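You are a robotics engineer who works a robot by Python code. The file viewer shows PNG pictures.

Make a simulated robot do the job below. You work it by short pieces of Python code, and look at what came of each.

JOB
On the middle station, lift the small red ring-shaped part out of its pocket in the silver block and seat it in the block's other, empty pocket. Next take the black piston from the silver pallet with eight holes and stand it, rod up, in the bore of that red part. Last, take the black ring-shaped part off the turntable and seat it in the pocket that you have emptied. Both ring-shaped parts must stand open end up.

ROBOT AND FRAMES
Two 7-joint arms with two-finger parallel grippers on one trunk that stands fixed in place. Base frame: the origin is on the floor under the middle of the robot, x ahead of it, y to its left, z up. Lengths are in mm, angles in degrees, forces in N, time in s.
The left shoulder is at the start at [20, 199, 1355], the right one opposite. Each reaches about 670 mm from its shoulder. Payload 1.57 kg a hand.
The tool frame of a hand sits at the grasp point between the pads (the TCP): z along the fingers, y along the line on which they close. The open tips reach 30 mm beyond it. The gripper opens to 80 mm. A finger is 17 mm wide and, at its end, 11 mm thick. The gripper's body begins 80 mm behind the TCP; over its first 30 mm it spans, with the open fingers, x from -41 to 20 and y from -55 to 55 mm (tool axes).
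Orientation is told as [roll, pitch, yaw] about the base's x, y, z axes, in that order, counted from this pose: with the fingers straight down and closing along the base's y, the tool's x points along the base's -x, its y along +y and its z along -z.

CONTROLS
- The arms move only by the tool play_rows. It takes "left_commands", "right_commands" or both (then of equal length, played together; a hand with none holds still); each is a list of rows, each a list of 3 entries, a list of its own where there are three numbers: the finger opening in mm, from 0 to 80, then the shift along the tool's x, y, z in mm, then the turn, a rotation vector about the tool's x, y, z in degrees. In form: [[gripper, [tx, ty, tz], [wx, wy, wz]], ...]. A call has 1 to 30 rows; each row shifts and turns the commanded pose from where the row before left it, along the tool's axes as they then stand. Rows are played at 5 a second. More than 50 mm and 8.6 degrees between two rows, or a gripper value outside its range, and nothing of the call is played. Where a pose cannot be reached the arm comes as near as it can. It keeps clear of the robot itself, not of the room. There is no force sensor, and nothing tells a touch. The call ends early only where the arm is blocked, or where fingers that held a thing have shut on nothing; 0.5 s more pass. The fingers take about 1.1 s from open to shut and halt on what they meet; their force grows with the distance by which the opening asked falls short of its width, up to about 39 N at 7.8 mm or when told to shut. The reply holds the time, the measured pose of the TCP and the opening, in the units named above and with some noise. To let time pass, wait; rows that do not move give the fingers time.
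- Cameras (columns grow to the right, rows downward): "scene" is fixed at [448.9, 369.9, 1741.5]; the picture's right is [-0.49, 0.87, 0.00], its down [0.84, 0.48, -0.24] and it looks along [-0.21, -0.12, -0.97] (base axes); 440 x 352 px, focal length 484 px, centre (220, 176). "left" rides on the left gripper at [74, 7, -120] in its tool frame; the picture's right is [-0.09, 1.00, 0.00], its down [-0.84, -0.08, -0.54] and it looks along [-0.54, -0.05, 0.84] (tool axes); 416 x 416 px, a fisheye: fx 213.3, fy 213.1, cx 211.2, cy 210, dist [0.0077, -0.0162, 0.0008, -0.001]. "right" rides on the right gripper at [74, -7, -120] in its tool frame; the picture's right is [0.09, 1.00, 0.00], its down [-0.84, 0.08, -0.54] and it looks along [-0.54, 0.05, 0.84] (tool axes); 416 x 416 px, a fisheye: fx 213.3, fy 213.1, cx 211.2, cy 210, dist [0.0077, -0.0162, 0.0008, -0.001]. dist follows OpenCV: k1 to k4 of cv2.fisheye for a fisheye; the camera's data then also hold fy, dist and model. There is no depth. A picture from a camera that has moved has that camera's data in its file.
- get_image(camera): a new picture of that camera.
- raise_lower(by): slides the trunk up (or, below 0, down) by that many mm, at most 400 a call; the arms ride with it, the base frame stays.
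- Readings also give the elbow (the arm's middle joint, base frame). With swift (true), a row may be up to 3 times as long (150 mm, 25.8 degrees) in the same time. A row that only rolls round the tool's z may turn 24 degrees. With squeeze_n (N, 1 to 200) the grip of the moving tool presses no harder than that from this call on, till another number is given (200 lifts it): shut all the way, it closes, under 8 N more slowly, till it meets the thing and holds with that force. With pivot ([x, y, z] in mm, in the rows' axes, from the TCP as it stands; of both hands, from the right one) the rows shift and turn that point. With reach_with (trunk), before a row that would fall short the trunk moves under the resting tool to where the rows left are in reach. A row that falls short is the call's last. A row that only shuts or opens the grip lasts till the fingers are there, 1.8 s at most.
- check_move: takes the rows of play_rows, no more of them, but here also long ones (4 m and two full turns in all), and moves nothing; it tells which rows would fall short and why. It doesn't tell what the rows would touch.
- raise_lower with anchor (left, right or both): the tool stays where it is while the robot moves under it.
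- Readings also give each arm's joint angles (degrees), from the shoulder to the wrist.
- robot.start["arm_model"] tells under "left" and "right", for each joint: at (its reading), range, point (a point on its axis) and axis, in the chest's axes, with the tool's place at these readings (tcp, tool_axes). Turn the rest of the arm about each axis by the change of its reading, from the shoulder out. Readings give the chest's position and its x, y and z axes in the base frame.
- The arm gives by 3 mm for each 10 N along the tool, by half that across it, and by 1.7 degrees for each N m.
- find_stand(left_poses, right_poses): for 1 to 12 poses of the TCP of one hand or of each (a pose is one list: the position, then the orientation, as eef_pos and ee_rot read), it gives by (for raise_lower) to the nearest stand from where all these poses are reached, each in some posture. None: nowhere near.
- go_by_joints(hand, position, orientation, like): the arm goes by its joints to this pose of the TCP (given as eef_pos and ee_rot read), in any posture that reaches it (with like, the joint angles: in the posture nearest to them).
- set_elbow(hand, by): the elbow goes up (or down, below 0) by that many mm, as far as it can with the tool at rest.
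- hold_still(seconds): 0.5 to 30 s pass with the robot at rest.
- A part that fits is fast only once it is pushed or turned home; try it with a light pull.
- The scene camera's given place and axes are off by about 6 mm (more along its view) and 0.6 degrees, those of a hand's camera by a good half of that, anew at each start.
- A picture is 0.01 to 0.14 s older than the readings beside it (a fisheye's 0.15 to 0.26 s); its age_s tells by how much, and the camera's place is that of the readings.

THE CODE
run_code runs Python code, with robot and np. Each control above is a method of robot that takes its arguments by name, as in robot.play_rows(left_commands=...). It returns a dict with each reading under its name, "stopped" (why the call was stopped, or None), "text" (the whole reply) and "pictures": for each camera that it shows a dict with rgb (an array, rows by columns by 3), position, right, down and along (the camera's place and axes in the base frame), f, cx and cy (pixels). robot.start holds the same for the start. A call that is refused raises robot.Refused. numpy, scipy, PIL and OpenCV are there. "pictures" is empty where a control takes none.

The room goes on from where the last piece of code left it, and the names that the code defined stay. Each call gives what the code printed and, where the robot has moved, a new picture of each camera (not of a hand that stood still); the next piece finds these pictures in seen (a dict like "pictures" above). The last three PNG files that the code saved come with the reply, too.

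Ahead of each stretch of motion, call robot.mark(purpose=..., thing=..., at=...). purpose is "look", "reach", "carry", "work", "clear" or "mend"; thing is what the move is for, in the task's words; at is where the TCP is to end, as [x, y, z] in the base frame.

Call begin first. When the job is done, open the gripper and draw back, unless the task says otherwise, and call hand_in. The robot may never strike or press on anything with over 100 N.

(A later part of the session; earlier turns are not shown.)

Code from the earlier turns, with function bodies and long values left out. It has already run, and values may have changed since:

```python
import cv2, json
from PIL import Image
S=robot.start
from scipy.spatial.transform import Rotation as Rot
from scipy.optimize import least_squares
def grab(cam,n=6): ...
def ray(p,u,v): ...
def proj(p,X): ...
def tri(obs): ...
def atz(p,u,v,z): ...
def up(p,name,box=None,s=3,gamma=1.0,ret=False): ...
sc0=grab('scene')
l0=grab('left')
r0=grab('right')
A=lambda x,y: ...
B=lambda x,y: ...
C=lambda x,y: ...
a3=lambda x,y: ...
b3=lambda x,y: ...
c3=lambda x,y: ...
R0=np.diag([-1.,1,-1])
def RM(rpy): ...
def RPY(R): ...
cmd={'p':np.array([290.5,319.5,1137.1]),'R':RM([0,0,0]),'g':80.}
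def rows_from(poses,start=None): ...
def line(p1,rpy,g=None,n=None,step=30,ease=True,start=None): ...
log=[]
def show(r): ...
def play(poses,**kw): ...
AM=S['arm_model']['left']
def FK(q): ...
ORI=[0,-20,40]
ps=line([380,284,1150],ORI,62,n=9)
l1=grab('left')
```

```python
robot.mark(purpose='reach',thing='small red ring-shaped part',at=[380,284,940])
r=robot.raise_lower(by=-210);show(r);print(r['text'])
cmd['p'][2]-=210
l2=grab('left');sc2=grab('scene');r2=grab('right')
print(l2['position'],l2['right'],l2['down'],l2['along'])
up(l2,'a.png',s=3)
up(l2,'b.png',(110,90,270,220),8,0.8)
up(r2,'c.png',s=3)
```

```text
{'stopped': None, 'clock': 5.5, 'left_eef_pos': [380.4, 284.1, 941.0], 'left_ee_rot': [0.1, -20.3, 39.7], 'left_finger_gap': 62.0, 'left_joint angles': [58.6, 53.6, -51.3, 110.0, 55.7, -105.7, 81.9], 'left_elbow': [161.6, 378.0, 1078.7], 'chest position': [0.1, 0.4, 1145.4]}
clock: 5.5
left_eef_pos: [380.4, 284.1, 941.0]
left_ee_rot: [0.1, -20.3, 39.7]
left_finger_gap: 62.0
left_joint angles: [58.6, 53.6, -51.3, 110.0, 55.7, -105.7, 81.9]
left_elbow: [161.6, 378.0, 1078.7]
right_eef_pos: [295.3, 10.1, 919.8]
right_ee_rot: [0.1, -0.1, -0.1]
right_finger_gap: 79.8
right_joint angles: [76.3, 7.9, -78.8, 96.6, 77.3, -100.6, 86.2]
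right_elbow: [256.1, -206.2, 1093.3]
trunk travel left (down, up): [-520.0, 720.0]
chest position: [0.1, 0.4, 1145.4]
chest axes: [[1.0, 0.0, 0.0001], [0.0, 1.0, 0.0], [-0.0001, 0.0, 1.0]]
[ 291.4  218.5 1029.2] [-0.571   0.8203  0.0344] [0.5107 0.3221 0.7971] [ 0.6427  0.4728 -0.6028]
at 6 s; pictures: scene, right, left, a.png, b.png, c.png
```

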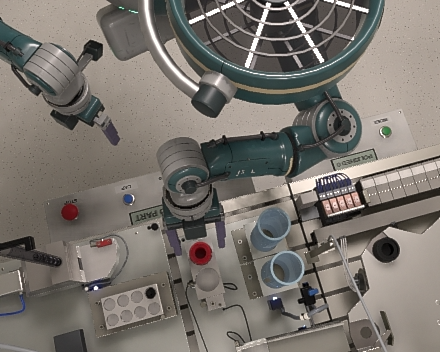

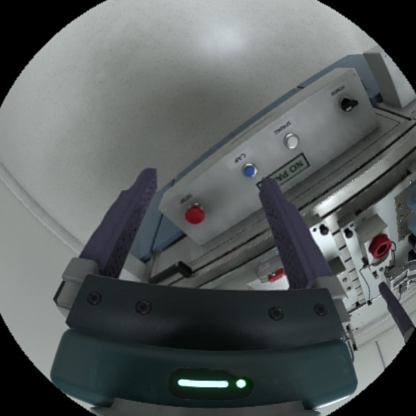

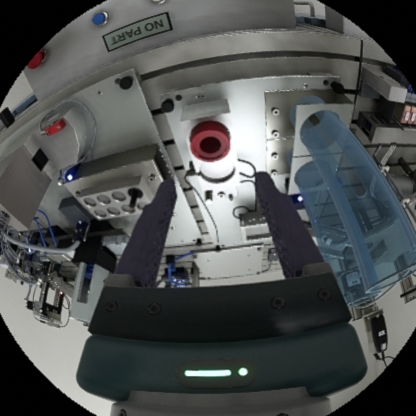

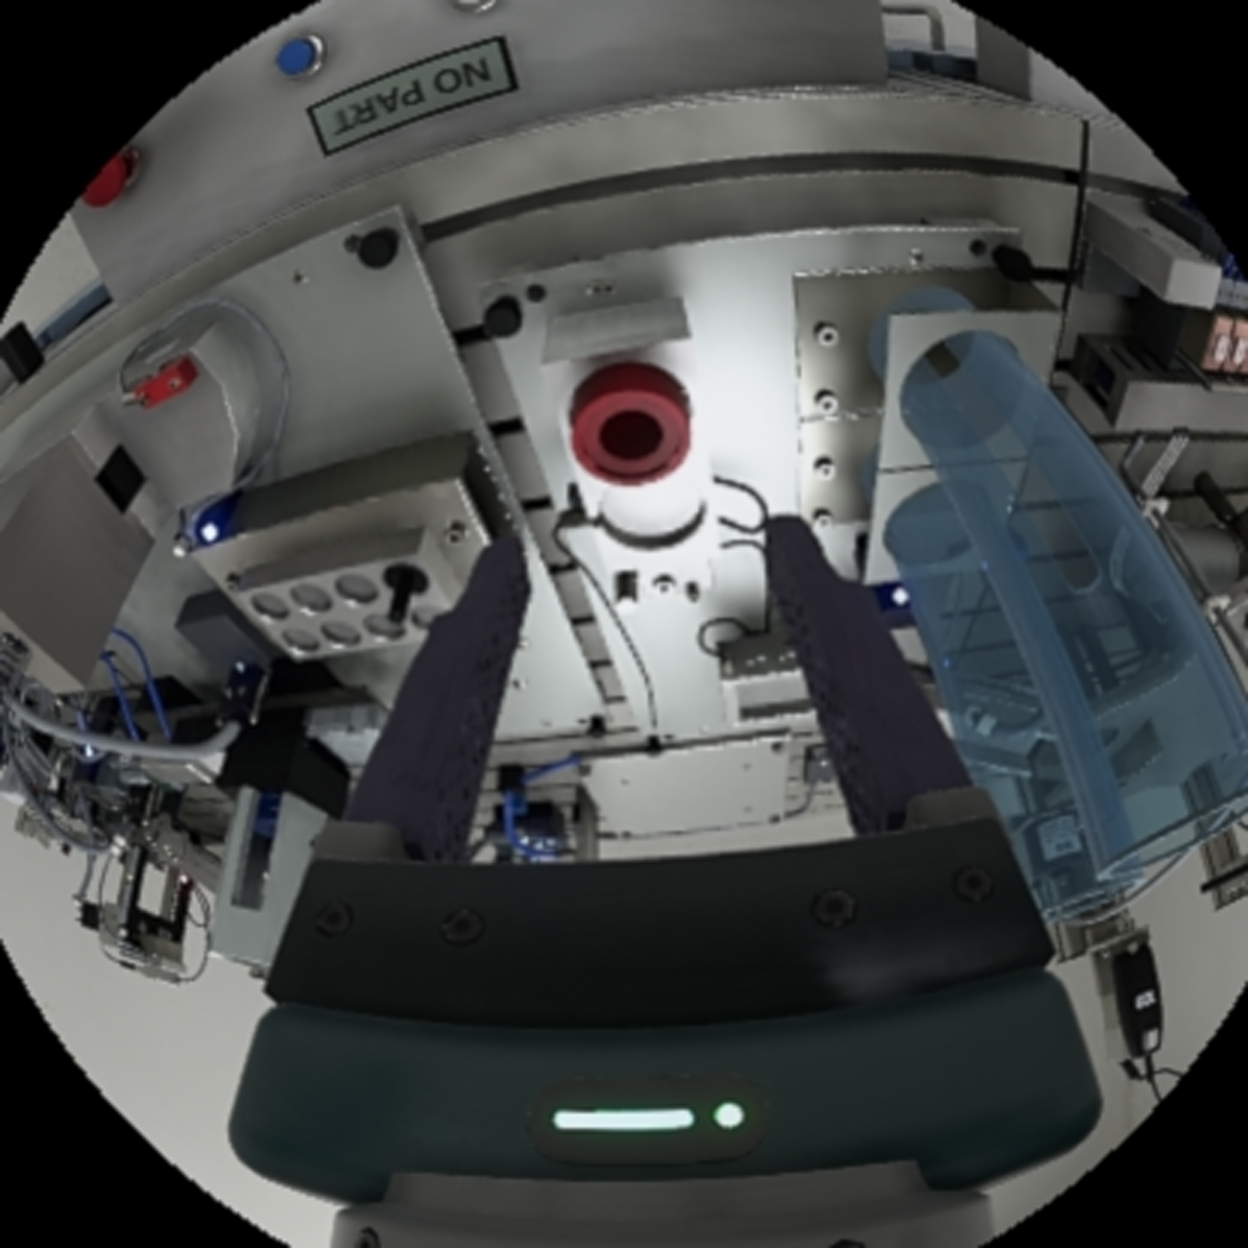

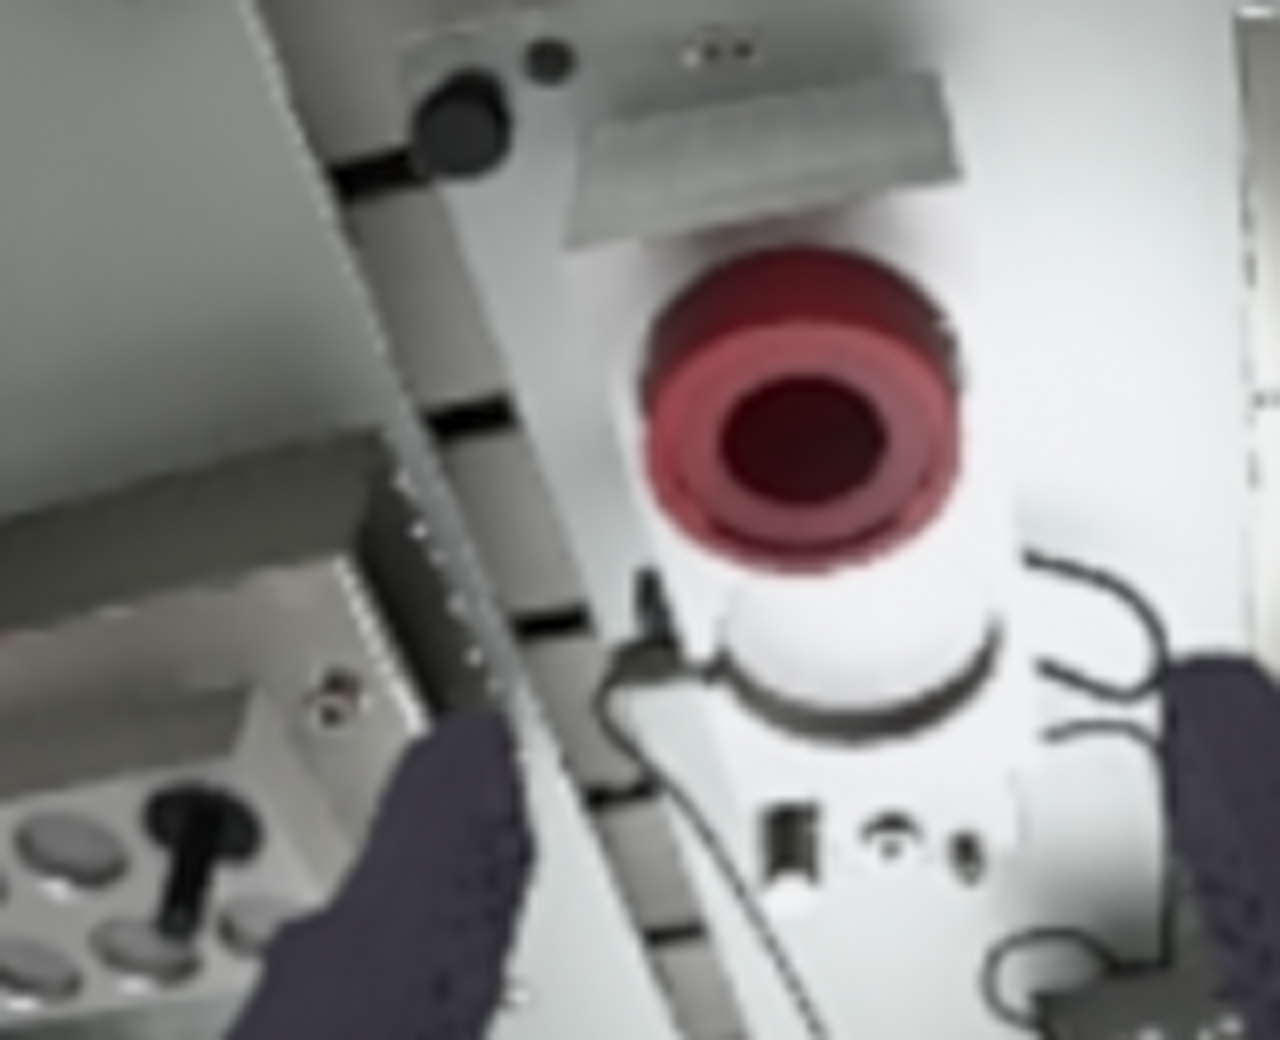

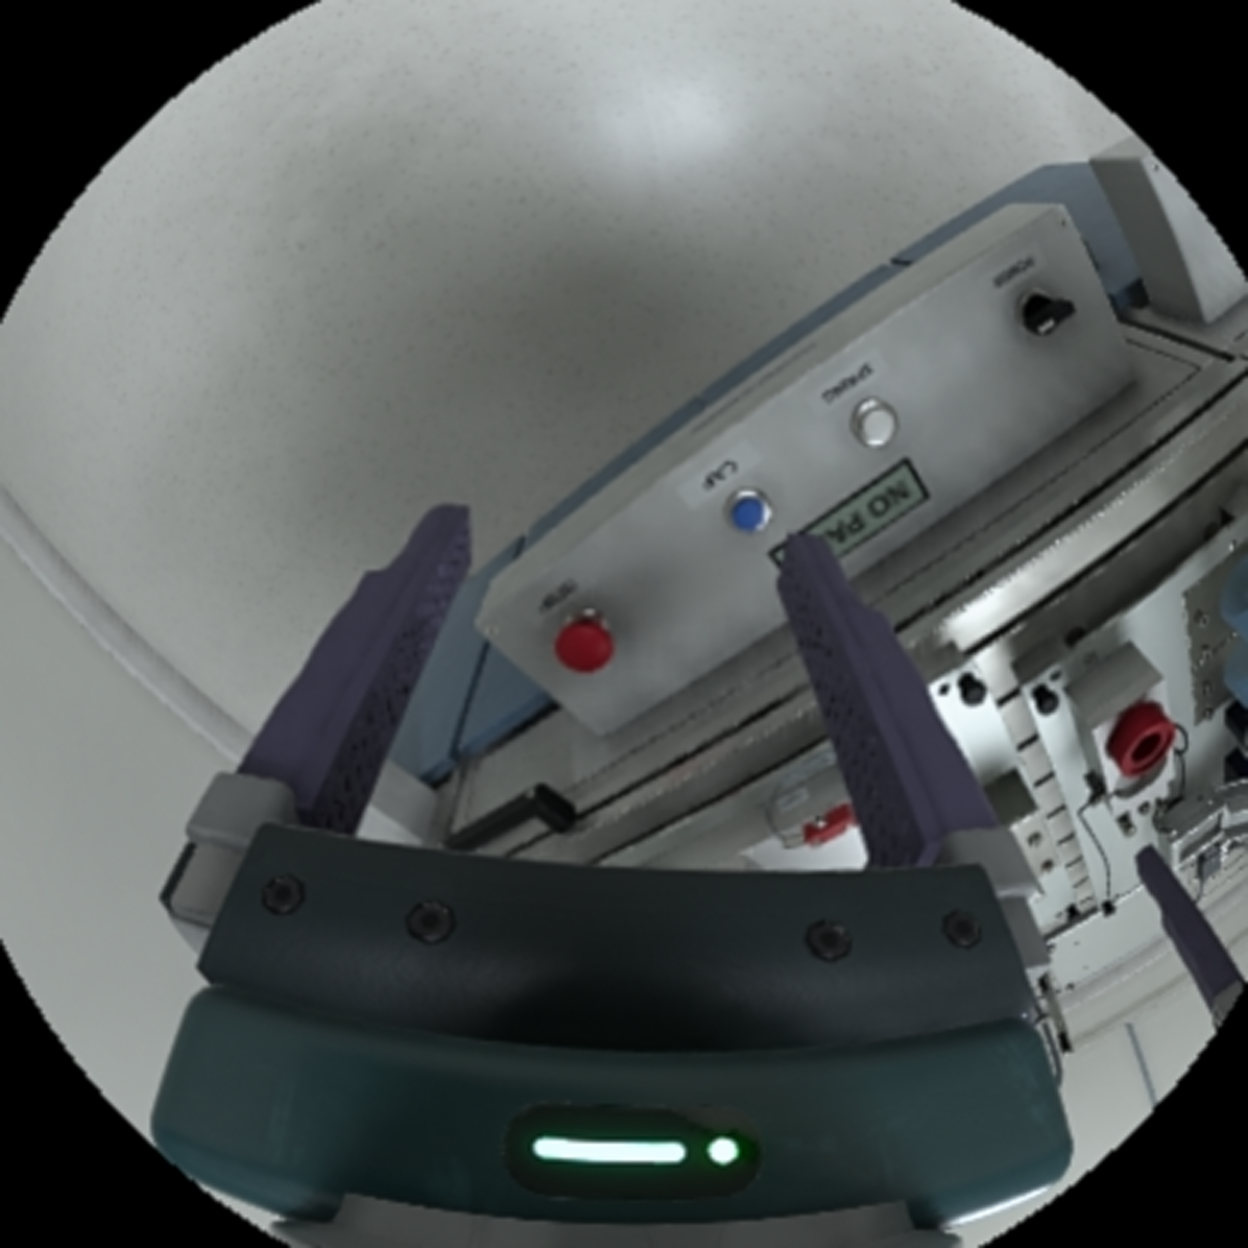

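```python
V={'sc':sc0,'l0':l0,'l1':l1,'l2':l2,'r0':r0,'r2':r2}
def o(v,x,y,box=(0,0),s=3): return (v,box[0]+x/s,box[1]+y/s)
A=lambda x,y:o('sc',x,y,(90,200),6)
B=lambda x,y:o('l0',x,y,(150,100),7)
C=lambda x,y:o('r0',x,y,(280,130),8)
D=lambda x,y:o('l2',x,y,(110,90),8)
OBS={
'bore':[A(662,318),B(377,528),C(398,452),D(804,439),o('l1',620,239),o('r2',1148,745)],
'knob1':[A(521,254),B(222,504),C(195,374),D(459,133),o('l1',548,189),o('r2',1047,702)],
'knob2':[A(388,160),B(60,510),C(37,340),o('l2',375,250),o('l1',479,148),o('r2',972,690)],
'hole1':[A(559,240),B(239,462),C(214,334),D(549,60),o('l1',567,177)],
'hole2':[A(355,167),o('l2',352,243),o('r2',943,690)],
'led':[A(1108,590),C(746,517),o('l1',803,367),o('l2',900,596)],
'led2':[A(35,527),B(65,914),o('r0',781,689),o('l1',341,324),o('l2',209,531)],
'screw':[A(737,622),B(598,682),C(469,636),D(890,843),o('l1',643,356)],
'corner':[A(722,220),B(366,402),C(412,322),D(963,180),o('r2',1161,677)],
'corner2':[A(565,260),C(280,410),D(565,250)],
's1':[A(898,250),B(527,290),o('l2',827,336),o('l1',736,199)],
's2':[A(928,347),o('l2',826,403),o('l1',741,244)],
's3':[A(959,461),o('l2',824,467),o('l1',745,286)],
's4':[A(987,561),o('l2',822,519),o('l1',749,326)],
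'cap':[o('sc',384,596),o('l0',394,453),o('r0',709,420),o('l1',410,44),o('l2',295,57),o('r2',748,513)],
'stop':[o('sc',209,636),o('l0',332,555),o('r0',600,511),o('l1',262,109),o('r2',584,645)],
'eject':[o('sc',931,452),o('l0',684,89),o('r0',1059,186)],
'yellow':[o('sc',1044,422),o('l0',752,25),o('r0',1114,155)],
'tube1':[A(1105,142),B(787,415),o('l1',917,330)],
'tube2':[A(1183,408),o('l1',906,455)],
'black':[o('sc',783,395,(290,200),8),o('l0',490,436,(270,30),6),o('l1',1103,374)],
'pbase':[A(363,558),B(291,833),D(204,822),o('l1',479,341)],
'ptip':[A(361,559),B(290,868),D(178,926)],
'pscrew':[A(440,508),B(415,815),D(333,708),o('l1',512,313)],
}
def corr(p,x):
    Rc=np.c_[p['right'],p['down'],p['along']];U,_,Vt=np.linalg.svd(Rc);Rc=U@Vt
    q=dict(p);q['position']=p['position']+Rc@x[:3]
    Rn=Rc@Rot.from_rotvec(np.radians(x[3:6])).as_matrix()
    q['right'],q['down'],q['along']=Rn.T
    return q
def BA(verbose=True):
    global W,PT,MOUNT
    vs=list(V);ks=list(OBS)
    X0=np.array([tri([(V[v],a,b) for v,a,b in OBS[k]])[0] for k in ks])
    mi={'s':0,'l':1,'r':2}
    sig=np.r_[[4,4,7,.4,.4,.4],[2,2,3,.3,.3,.3]*2,[.4,.4,.4,.08,.08,.08]*len(vs)]
    n=len(sig)
    def cams(x): return {v:corr(V[v],x[6*mi[v[0]]:6*mi[v[0]]+6]+x[18+6*i:24+6*i]) for i,v in enumerate(vs)}
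    def res(x):
        c=cams(x);X=x[n:].reshape(-1,3);out=[x[:n]/sig]
        for j,k in enumerate(ks):
            for v,a,b in OBS[k]: out.append((proj(c[v],X[j])[0]-[a,b])/0.3)
        return np.concatenate(out)
    s=least_squares(res,np.r_[np.zeros(n),X0.ravel()],loss='soft_l1',f_scale=2)
    W=cams(s.x);PT=dict(zip(ks,s.x[n:].reshape(-1,3)));MOUNT=s.x[:18].reshape(3,6)
    if verbose:
        print(s.x[:n].reshape(-1,6).round(2))
        for k in ks: print(k,PT[k].round(1),[float(np.linalg.norm(proj(W[v],PT[k])[0]-[a,b]).round(1)) for v,a,b in OBS[k]])
np.set_printoptions(suppress=True,linewidth=160)
BA()
up(l2,'a.png',(130,150,310,260),7,0.6)
up(sc2,'b.png',(130,200,260,320),9,0.8)
```

```text
[[-4.76 -3.92  8.3   0.37  0.01 -0.19]
 [-1.42  1.16 -1.13  0.07 -0.27  0.25]
 [ 3.53  0.71  4.19 -0.53 -0.08  0.07]
 [-0.04 -0.04  0.02  0.01  0.   -0.01]
 [-0.17  0.09 -0.09 -0.11  0.01 -0.09]
 [ 0.03  0.18 -0.28  0.08 -0.08  0.13]
 [ 0.08 -0.23  0.37  0.02  0.05 -0.  ]
 [ 0.13 -0.04  0.13 -0.02 -0.   -0.01]
 [-0.02  0.07 -0.06 -0.01 -0.    0.01]]
bore [390.5 291.5 856.5] [0.5, 0.1, 0.3, 0.1, 0.5, 0.6]
knob1 [393.7 240.  817.8] [0.1, 0.1, 0.5, 0.2, 0.1, 0.1]
knob2 [389.5 187.5 817.4] [0.2, 0.5, 0.2, 0.5, 0.3, 0.6]
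hole1 [382.8 246.6 807.9] [0.3, 0.4, 0.2, 0.2, 0.0]
hole2 [395.8 177.2 807.7] [0.4, 0.3, 0.4]
led [394.3 445.5 853.1] [0.0, 0.2, 0.1, 0.1]
led2 [538.  158.2 838.3] [0.2, 0.2, 0.3, 0.4, 0.1]
screw [456.4 354.8 844.1] [0.2, 0.3, 0.2, 0.4, 0.5]
corner [356.1 291.5 841.7] [0.4, 0.1, 0.4, 0.3, 0.5]
corner2 [389.8 256.2 842.9] [0.2, 0.1, 0.1]
s1 [333.1 342.3 816. ] [0.1, 0.2, 0.1, 0.2]
s2 [355.7 365.2 814.5] [0.3, 0.2, 0.8]
s3 [380.8 390.4 812.4] [0.2, 0.1, 0.3]
s4 [403.2 412.5 813.5] [0.2, 0.0, 0.2]
cap [358.5  83.7 702.1] [0.3, 0.4, 0.1, 0.4, 0.1, 0.1]
stop [446.3  -3.8 720. ] [0.1, 0.3, 0.1, 0.4, 0.1]
eject [ 64.3 378.  703.3] [0.1, 0.2, 0.1]
yellow [  1.7 440.2 705.9] [0.3, 0.1, 0.3]
tube1 [ 308.   378.6 1010.2] [0.2, 0.2, 0.2]
tube2 [ 355.6  426.6 1009.7] [0.4, 0.4]
black [235.5 564.8 924.8] [0.2, 0.3, 0.1]
pbase [495.1 251.3 858.9] [0.2, 0.2, 0.1, 0.1]
ptip [495.  252.1 879. ] [0.7, 0.3, 0.7]
pscrew [472.3 262.4 848.6] [0.3, 16.2, 0.1, 0.5]
at 6 s; pictures: a.png, b.png
```

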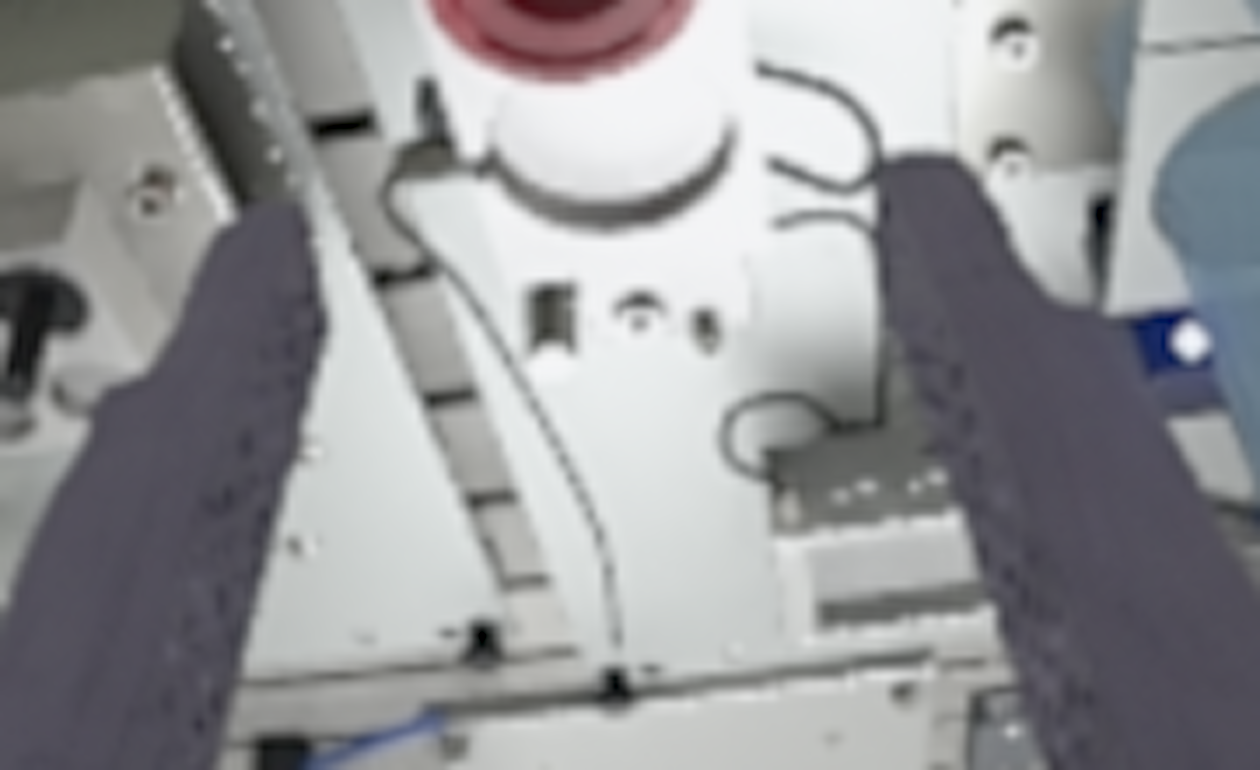

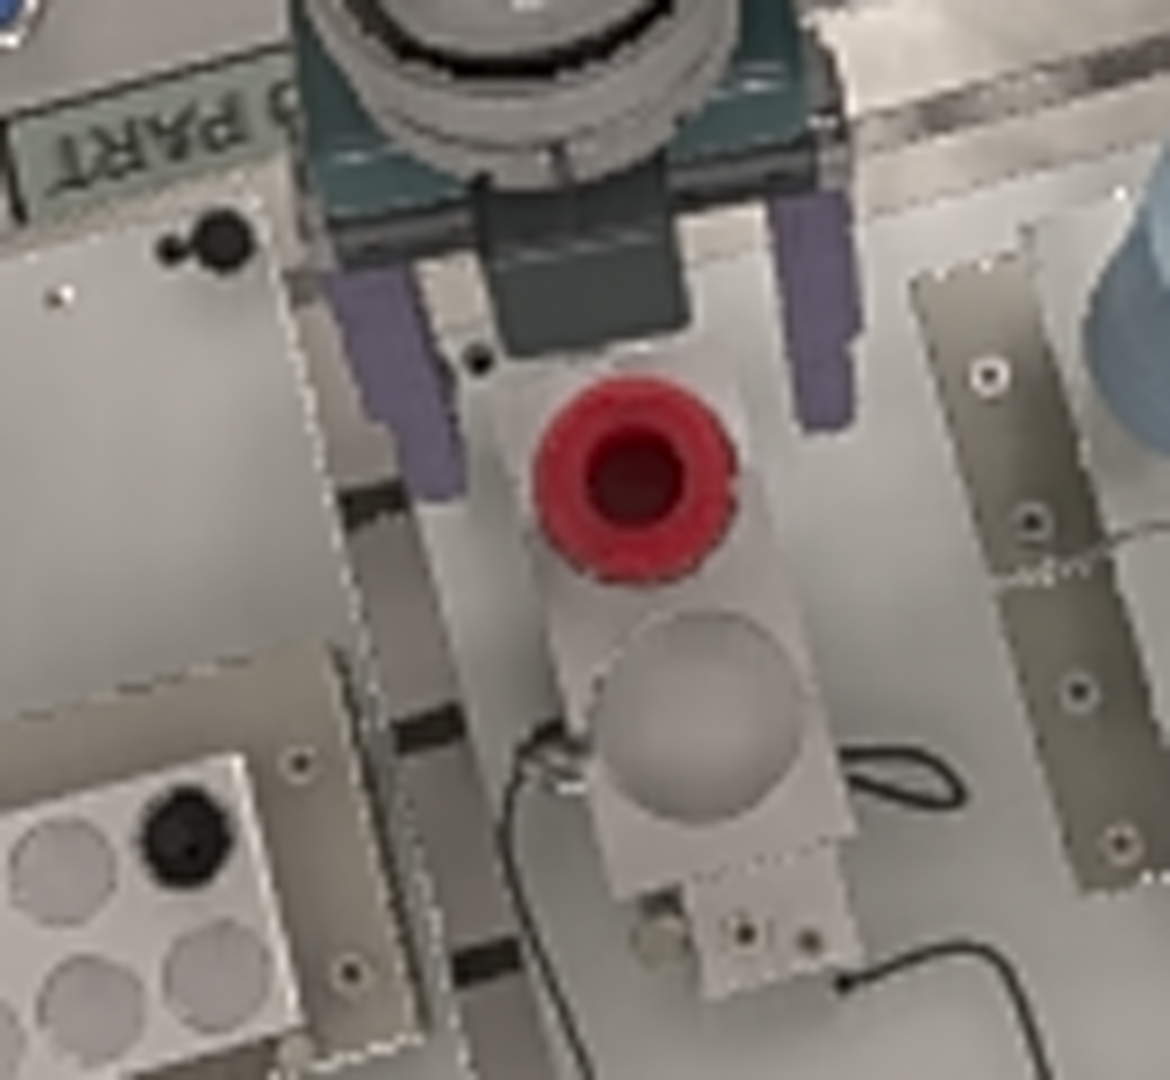

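```python
from scipy.ndimage import map_coordinates, gaussian_filter1d
OBS['pscrew'].pop(1)
BA(False)
def circ(c,r,n=72,a0=0,a1=360):
    a=np.radians(np.linspace(a0,a1,n));return np.array(c)+r*np.c_[np.cos(a),np.sin(a),0*a]
def overlay(p,curves,name,box,s=10,gamma=0.8):
    im=np.ascontiguousarray(up(p,None,box,s,gamma,True))
    cols=[(0,255,0),(255,255,0),(0,255,255),(255,0,255),(255,128,0),(0,128,255)]
    for i,c in enumerate(curves):
        uv=(proj(p,c)-box[:2])*s
        for u in uv: cv2.circle(im,(int(round(u[0]-.5)),int(round(u[1]-.5))),1,cols[i%6],-1)
    if name: Image.fromarray(im).save(name)
    return im
def bx(p,X,w,h=None):
    h=h or w;u=proj(p,X)[0].round().astype(int);H,Wd=p['rgb'].shape[:2]
    x0=min(max(0,u[0]-w),Wd-2*w);y0=min(max(0,u[1]-h),H-2*h);return (x0,y0,x0+2*w,y0+2*h)
def edges(p,c,r,sign,a0=0,a1=360,n=48,w=2.0,ch=None):
    # sign +1: brighter outside
    img=p['rgb'].mean(2) if ch is None else p['rgb']@np.array(ch,float)
    out=[]
    for a in np.radians(np.linspace(a0,a1,n,endpoint=False)):
        e=np.array([np.cos(a),np.sin(a),0]);t=np.array([-np.sin(a),np.cos(a),0]);X=np.array(c)+r*e
        u=proj(p,X)[0];tv=proj(p,X+0.1*t)[0]-u;nv=np.array([tv[1],-tv[0]]);nv/=np.linalg.norm(nv)
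        if nv@(proj(p,X+0.1*e)[0]-u)<0:nv=-nv
        s=np.arange(-w-1.5,w+1.51,0.1);q=u+s[:,None]*nv
        v=map_coordinates(img,[q[:,1]-.5,q[:,0]-.5],order=3);g=sign*gaussian_filter1d(v,4,order=1)
        g[np.abs(s)>w]=-1e9;i=g.argmax()
        if abs(s[i])<w-0.15 and g[i]>0.25: out.append(q[i])
    return np.array(out)
def fitc(p,uv,z,r=None):
    P=np.array([atz(p,u,v,z)[:2] for u,v in uv]);m=P.mean(0)
    if r is None:
        s=least_squares(lambda x:np.linalg.norm(P-x[:2],axis=1)-x[2],np.r_[m,np.linalg.norm(P-m,axis=1).mean()],loss='soft_l1',f_scale=.2)
    else: s=least_squares(lambda x:np.linalg.norm(P-x[:2],axis=1)-r,m,loss='soft_l1',f_scale=.2)
    return s.x.round(2),round(float(np.median(np.abs(s.fun))),2),len(P)
def tips(p,R,g):
    out=[]
    for s in (-1,1):
        for x in np.linspace(-8.5,8.5,9):
            for y in (g/2,g/2+11): out.append(p+R@[x,s*y,30])
        for z in np.linspace(0,30,11): out.append(p+R@[0,s*g/2,z])
    return np.array(out)
for v in W:
    e=edges(W[v],PT['bore'],10.3,1,ch=[1,0,0]);print(v,'bore',fitc(W[v],e,PT['bore'][2]))
for v,(a0,a1) in {'sc':(0,360),'l0':(-90,70),'l1':(-40,120),'l2':(-40,115)}.items():
    e=edges(W[v],PT['bore']+[0,0,3],20,1,a0,a1,ch=[0,1,0]);print(v,'outer',fitc(W[v],e,PT['bore'][2]+3))
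T=tips(np.array(r['left_eef_pos']),RM(r['left_ee_rot']),62)
c=PT['bore'];p2=atz(W['sc'],90+707/6,200+476/6,842);print(p2)
cur=[circ(c,10.3),circ(c+[0,0,3],20),circ([c[0],c[1],842],20),circ(p2,21.5),T]
overlay(W['l2'],cur,'a.png',(150,105,290,205),10)
s2=corr(sc2,MOUNT[0]);overlay(s2,cur,'b.png',(165,225,245,305),12)
overlay(W['r2'],cur,'c.png',(345,215,416,315),11)
```

```text
sc bore (array([391.06, 291.77,  10.25]), 0.07, 48)
l0 bore (array([390.98, 291.56,   9.93]), 0.17, 48)
l1 bore (array([391.33, 291.96,  10.19]), 0.14, 48)
l2 bore (array([390.91, 291.72,  10.29]), 0.1, 48)
r0 bore (array([390.97, 291.8 ,   9.6 ]), 0.11, 48)
r2 bore (array([391.79, 292.71,   9.86]), 0.38, 48)
sc outer (array([391.95, 292.8 ,  20.83]), 0.17, 46)
l0 outer (array([390.31, 291.44,  19.22]), 0.2, 48)
l1 outer (array([390.6 , 291.33,  19.73]), 0.13, 48)
l2 outer (array([390.64, 291.53,  19.47]), 0.12, 48)
[424.23245551 325.92105342 842.        ]
at 6 s; pictures: a.png, b.png, c.png
```

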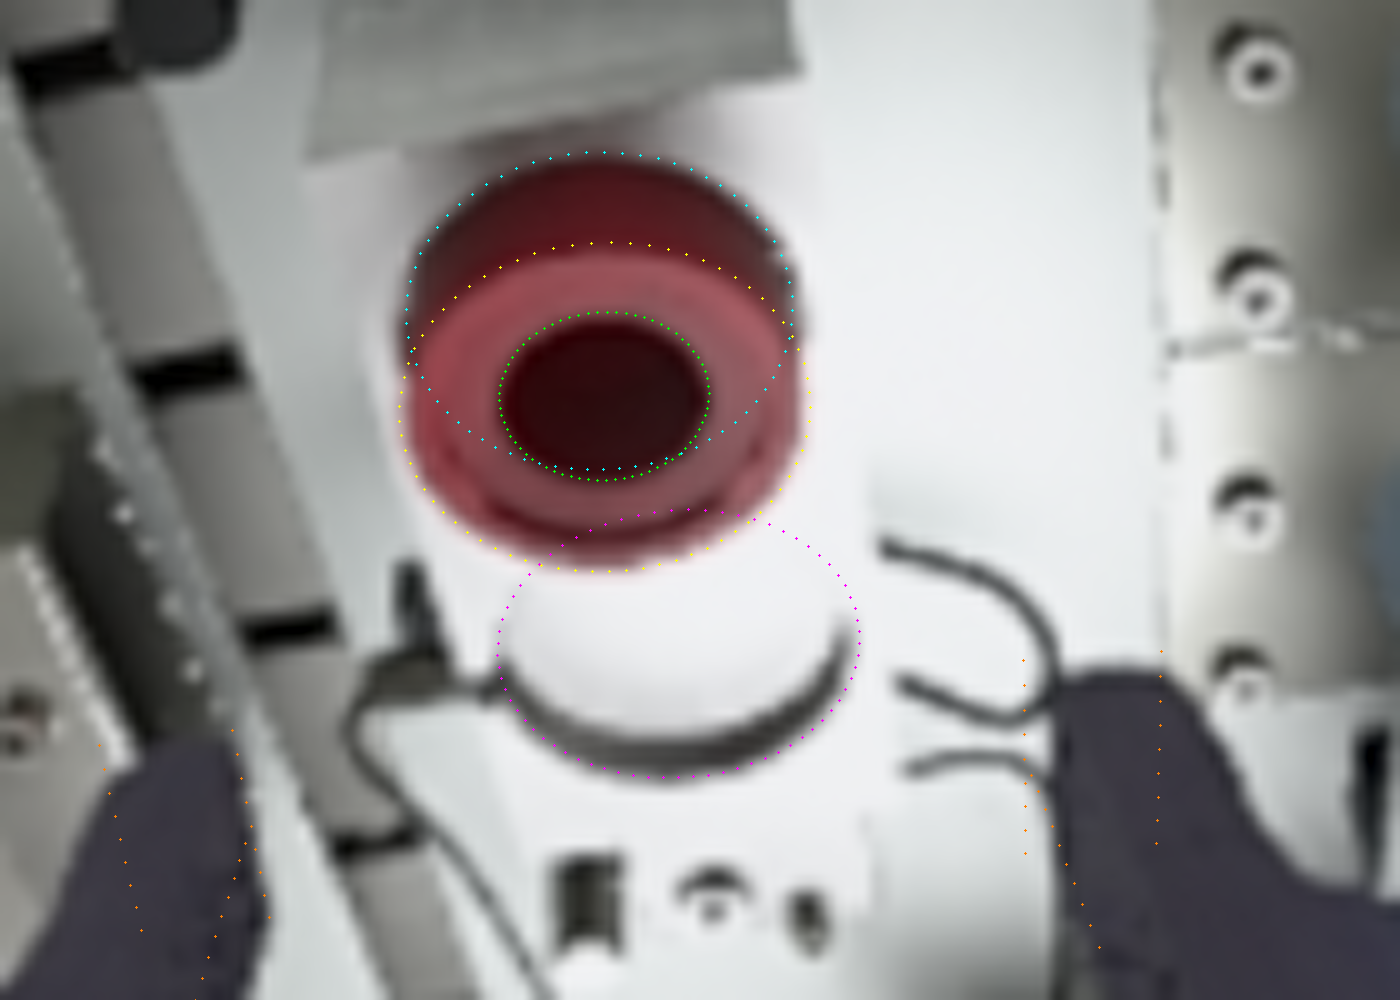

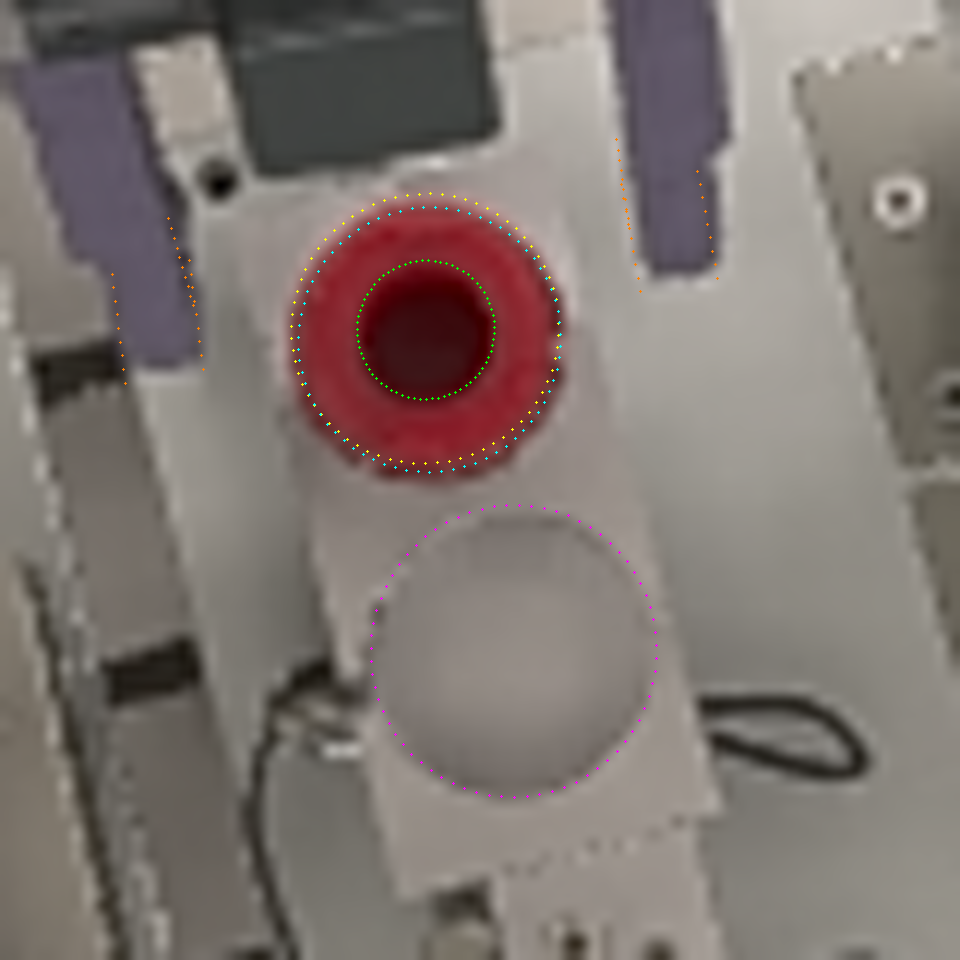

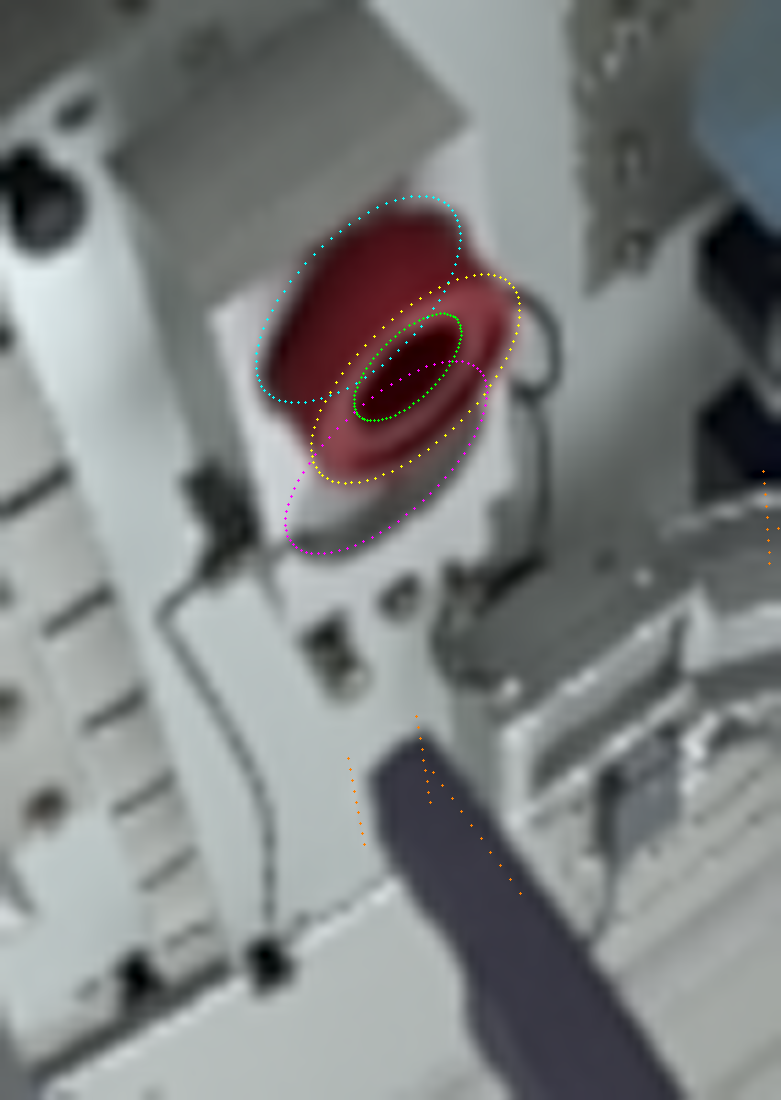

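```python
# nominal camera in tool frame, from the readings
def camtool(p,pos,rpy):
    R=RM(rpy);q=dict(p);q['position']=R.T@(p['position']-pos)
    for k in ['right','down','along']: q[k]=R.T@p[k]
    return q
for p,rr in [(l0,S),(S['pictures']['left'],S),(l1,log[0][1]),(l2,r)]:
    q=camtool(p,np.array(rr['left_eef_pos']),rr['left_ee_rot']);print(q['position'].round(2),q['right'].round(4),q['down'].round(4),q['along'].round(4))
print(log[0][1]['pictures'].keys())
print('sensor',tri([(W['sc'],90+605/6,200+508/6),(W['l2'],110+645/8,90+672/8),(W['r2'],345+228/11,215+545/11)]))
print('post',tri([(W['sc'],90+680/6,200+626/6),(W['l2'],110+790/8,90+898/8),(W['r2'],345+345/11,215+682/11)]))
for v in ['sc','l0','l1','l2','r0','r2']:
    a=(0,360) if v=='sc' else (-15,110)
    e=edges(W[v],p2,21.5,1,*a);print(v,fitc(W[v],e,842),fitc(W[v],e,842,21.5))
e=edges(W['l2'],p2-[0,0,7],21.5,-1,-15,110)
for z in [833,834,835,836]: print(z,fitc(W['l2'],e,z,21.5))
```

```text
[  74.4     6.51 -119.39] [-0.0917  0.9957  0.0012] [-0.8361 -0.0764 -0.5432] [-0.5408 -0.0508  0.8396]
[  74.4     6.51 -119.39] [-0.0917  0.9957  0.0012] [-0.8361 -0.0764 -0.5432] [-0.5408 -0.0508  0.8396]
[  72.85    6.28 -120.13] [-0.0894  0.996   0.0003] [-0.8376 -0.075  -0.5411] [-0.5389 -0.0486  0.8409]
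[  72.92    6.59 -121.01] [-0.0913  0.9959 -0.0012] [-0.838  -0.0775 -0.54  ] [-0.5379 -0.0482  0.8416]
dict_keys([])
sensor (array([447.7, 303.6, 838.5]), [np.float64(0.3), np.float64(1.7), np.float64(1.6)])
post (array([466.4, 340.9, 854.6]), [np.float64(0.7), np.float64(0.8), np.float64(0.8)])
sc (array([424.6 , 325.39,  22.05]), 0.25, 47) (array([424.48, 325.67]), 0.49, 47)
l0 (array([425.53, 326.59,  20.76]), 0.23, 48) (array([424.93, 325.91]), 0.28, 48)
l1 (array([424.67, 325.69,  21.92]), 0.09, 48) (array([425.01, 326.06]), 0.12, 48)
l2 (array([425.62, 325.96,  21.06]), 0.14, 48) (array([425.25, 325.54]), 0.16, 48)
r0 (array([424.3 , 325.56,  22.51]), 0.21, 48) (array([425.03, 326.48]), 0.23, 48)
r2 (array([427.15, 329.34,  21.06]), 0.35, 48) (array([426.75, 328.91]), 0.42, 48)
833 (array([425.65, 326.37]), 0.21, 48)
834 (array([424.88, 325.73]), 0.2, 48)
835 (array([424.11, 325.09]), 0.2, 48)
836 (array([423.34, 324.45]), 0.21, 48)
at 6 s; pictures: none, as the robot has not moved
```

```python
G=[385.2,285.7,876.0]
ps=line(G,ORI,62,n=6)
print(robot.check_move(left_commands=rows_from(ps))['text'])
robot.mark(purpose='reach',thing='small red ring-shaped part',at=G)
r3=play(ps)
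l3=grab('left');sc3=grab('scene');rr3=grab('right')
print(l3['position'],l3['right'],l3['down'],l3['along'])
c=np.array([390.9,291.7,856.5]);p2=np.array([424.9,325.7,842])
T=tips(np.array(r3['left_eef_pos']),RM(r3['left_ee_rot']),62)
cur=[circ(c,10.3),circ(c+[0,0,3],20),circ([c[0],c[1],842],20),circ(p2,21.5),T]
overlay(corr(l3,MOUNT[1]),cur,'a.png',(140,140,290,260),9)
overlay(corr(sc3,MOUNT[0]),cur,'b.png',(165,225,245,305),12)
overlay(corr(rr3,MOUNT[2]),cur,'c.png',(345,215,416,315),11);
```

```text
every row is in reach
{'stopped': None, 'clock': 7.1, 'left_eef_pos': [385.6, 287.2, 875.2], 'left_ee_rot': [0.2, -20.2, 39.7], 'left_finger_gap': 62.0, 'left_joint angles': [50.3, 52.5, -54.9, 105.2, 48.2, -95.0, 81.6], 'left_elbow': [154.4, 375.4, 1056.1], 'chest position': [0.0, 0.4, 1145.5]}
cmd [385.2 285.7 876. ] [  0. -20.  40.] 62
[295.9 221.4 964. ] [-0.5715  0.8199  0.0342] [0.5118 0.3235 0.796 ] [ 0.6415  0.4724 -0.6044]
at 7 s; pictures: scene, left, a.png, b.png, c.png
```

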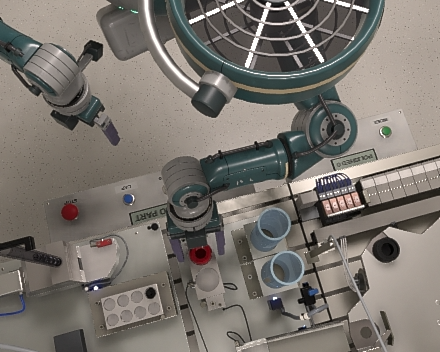

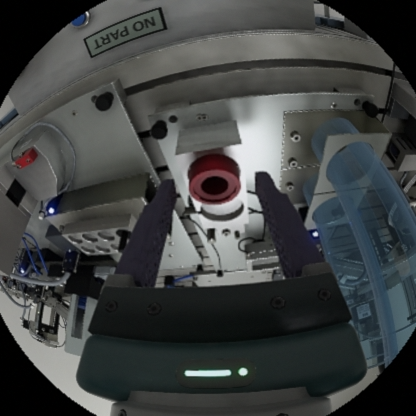

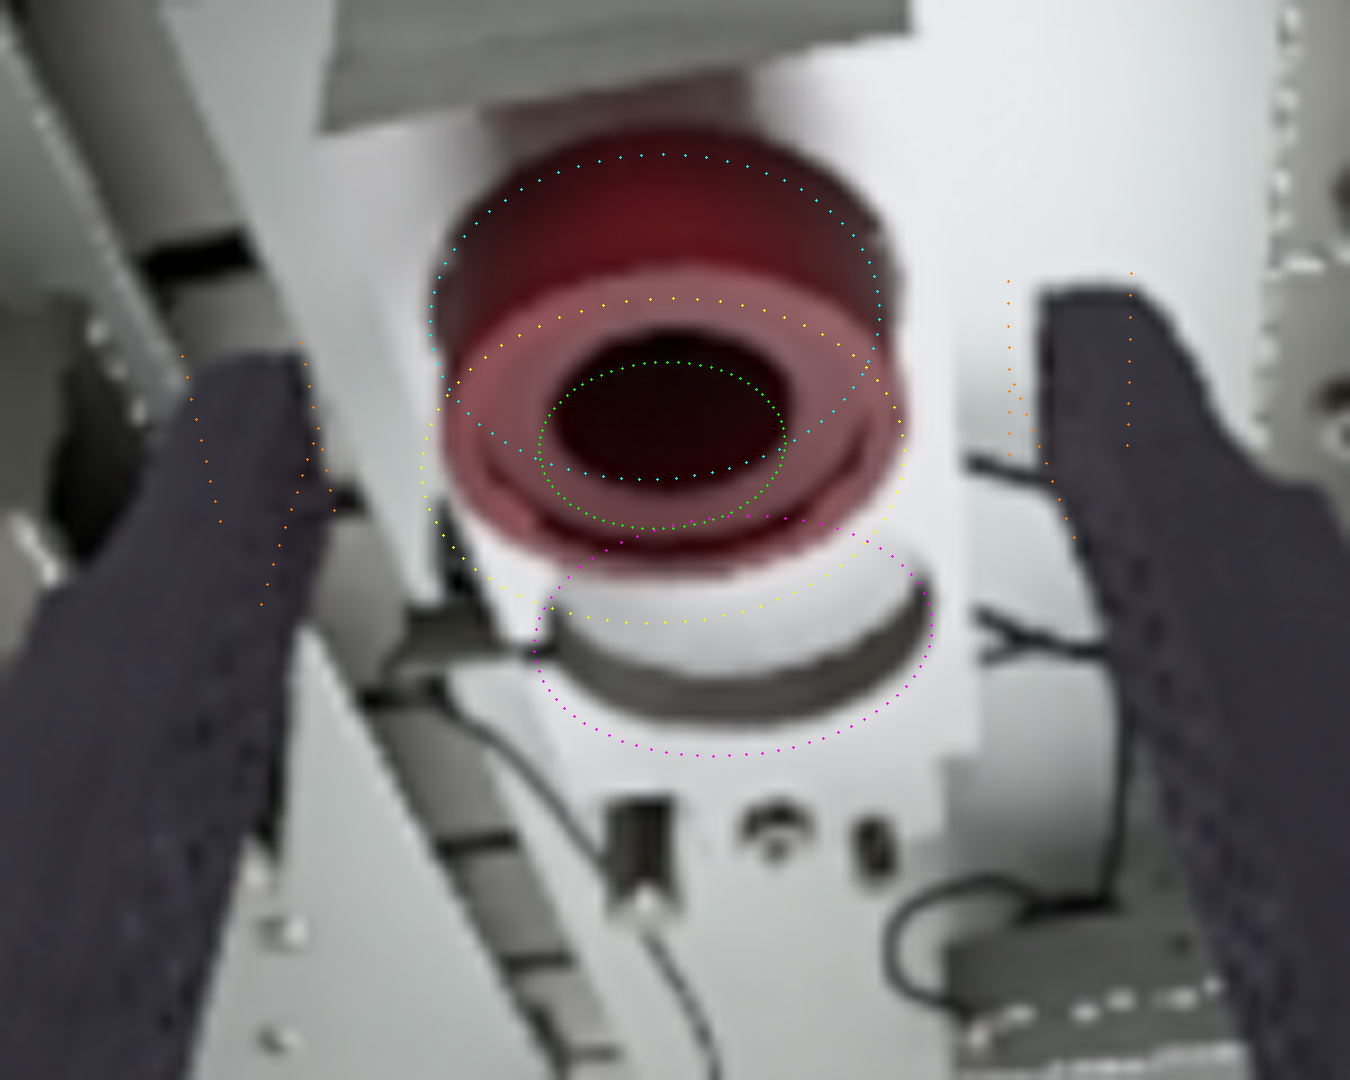

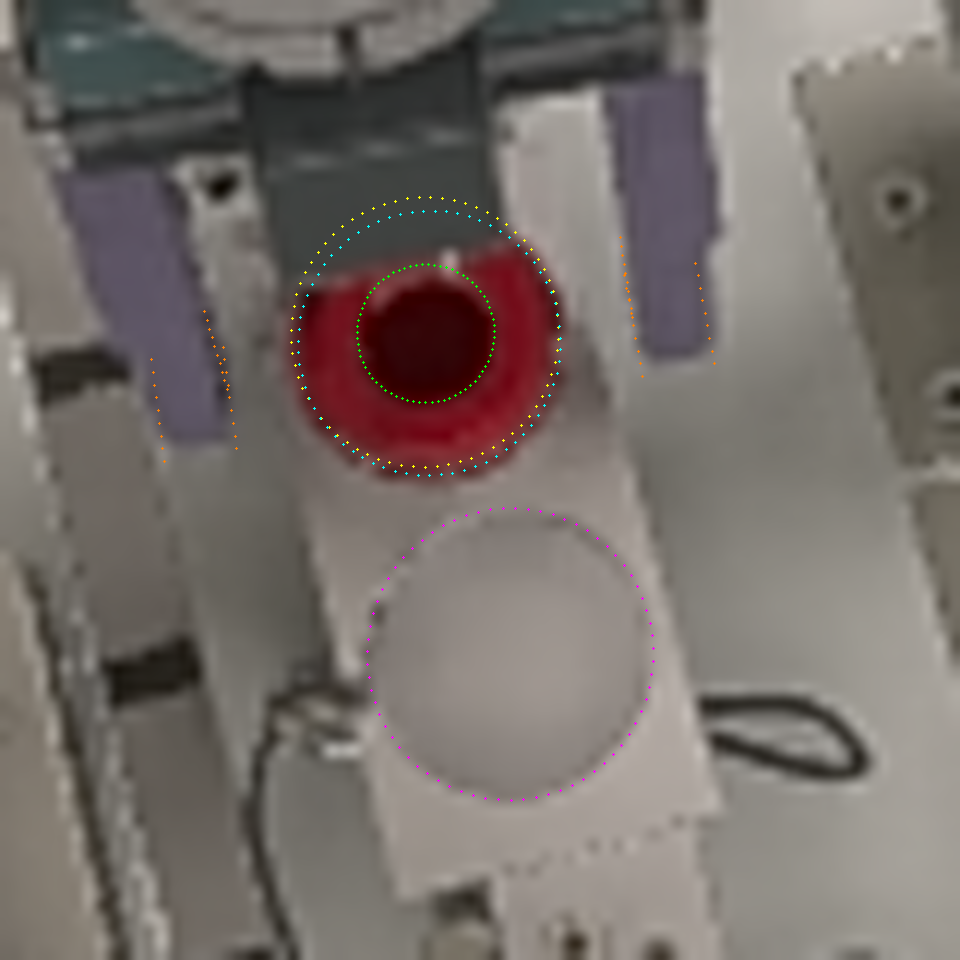

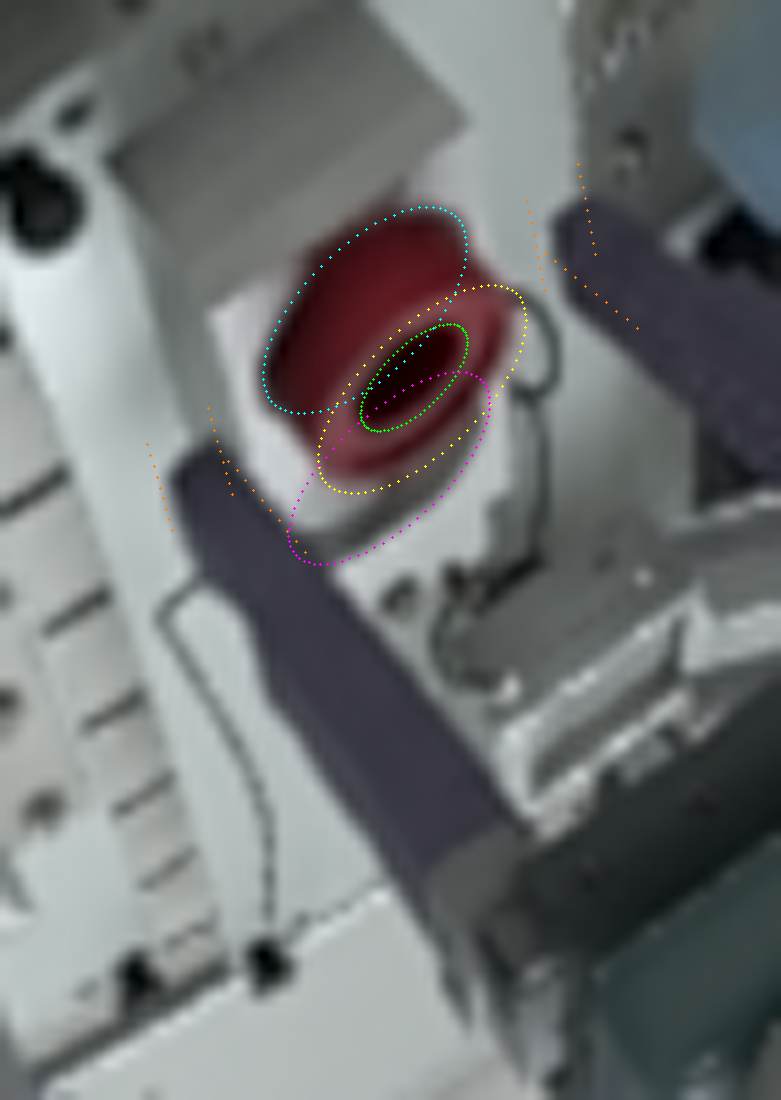

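```python
up(l3,'a.png',(80,70,240,200),8,0.7)
up(l3,'b.png',(230,90,400,260),7,0.7)
up(l3,'c.png',(0,140,160,280),8,0.6)
```

```text
at 7 s; pictures: a.png, b.png, c.png
```

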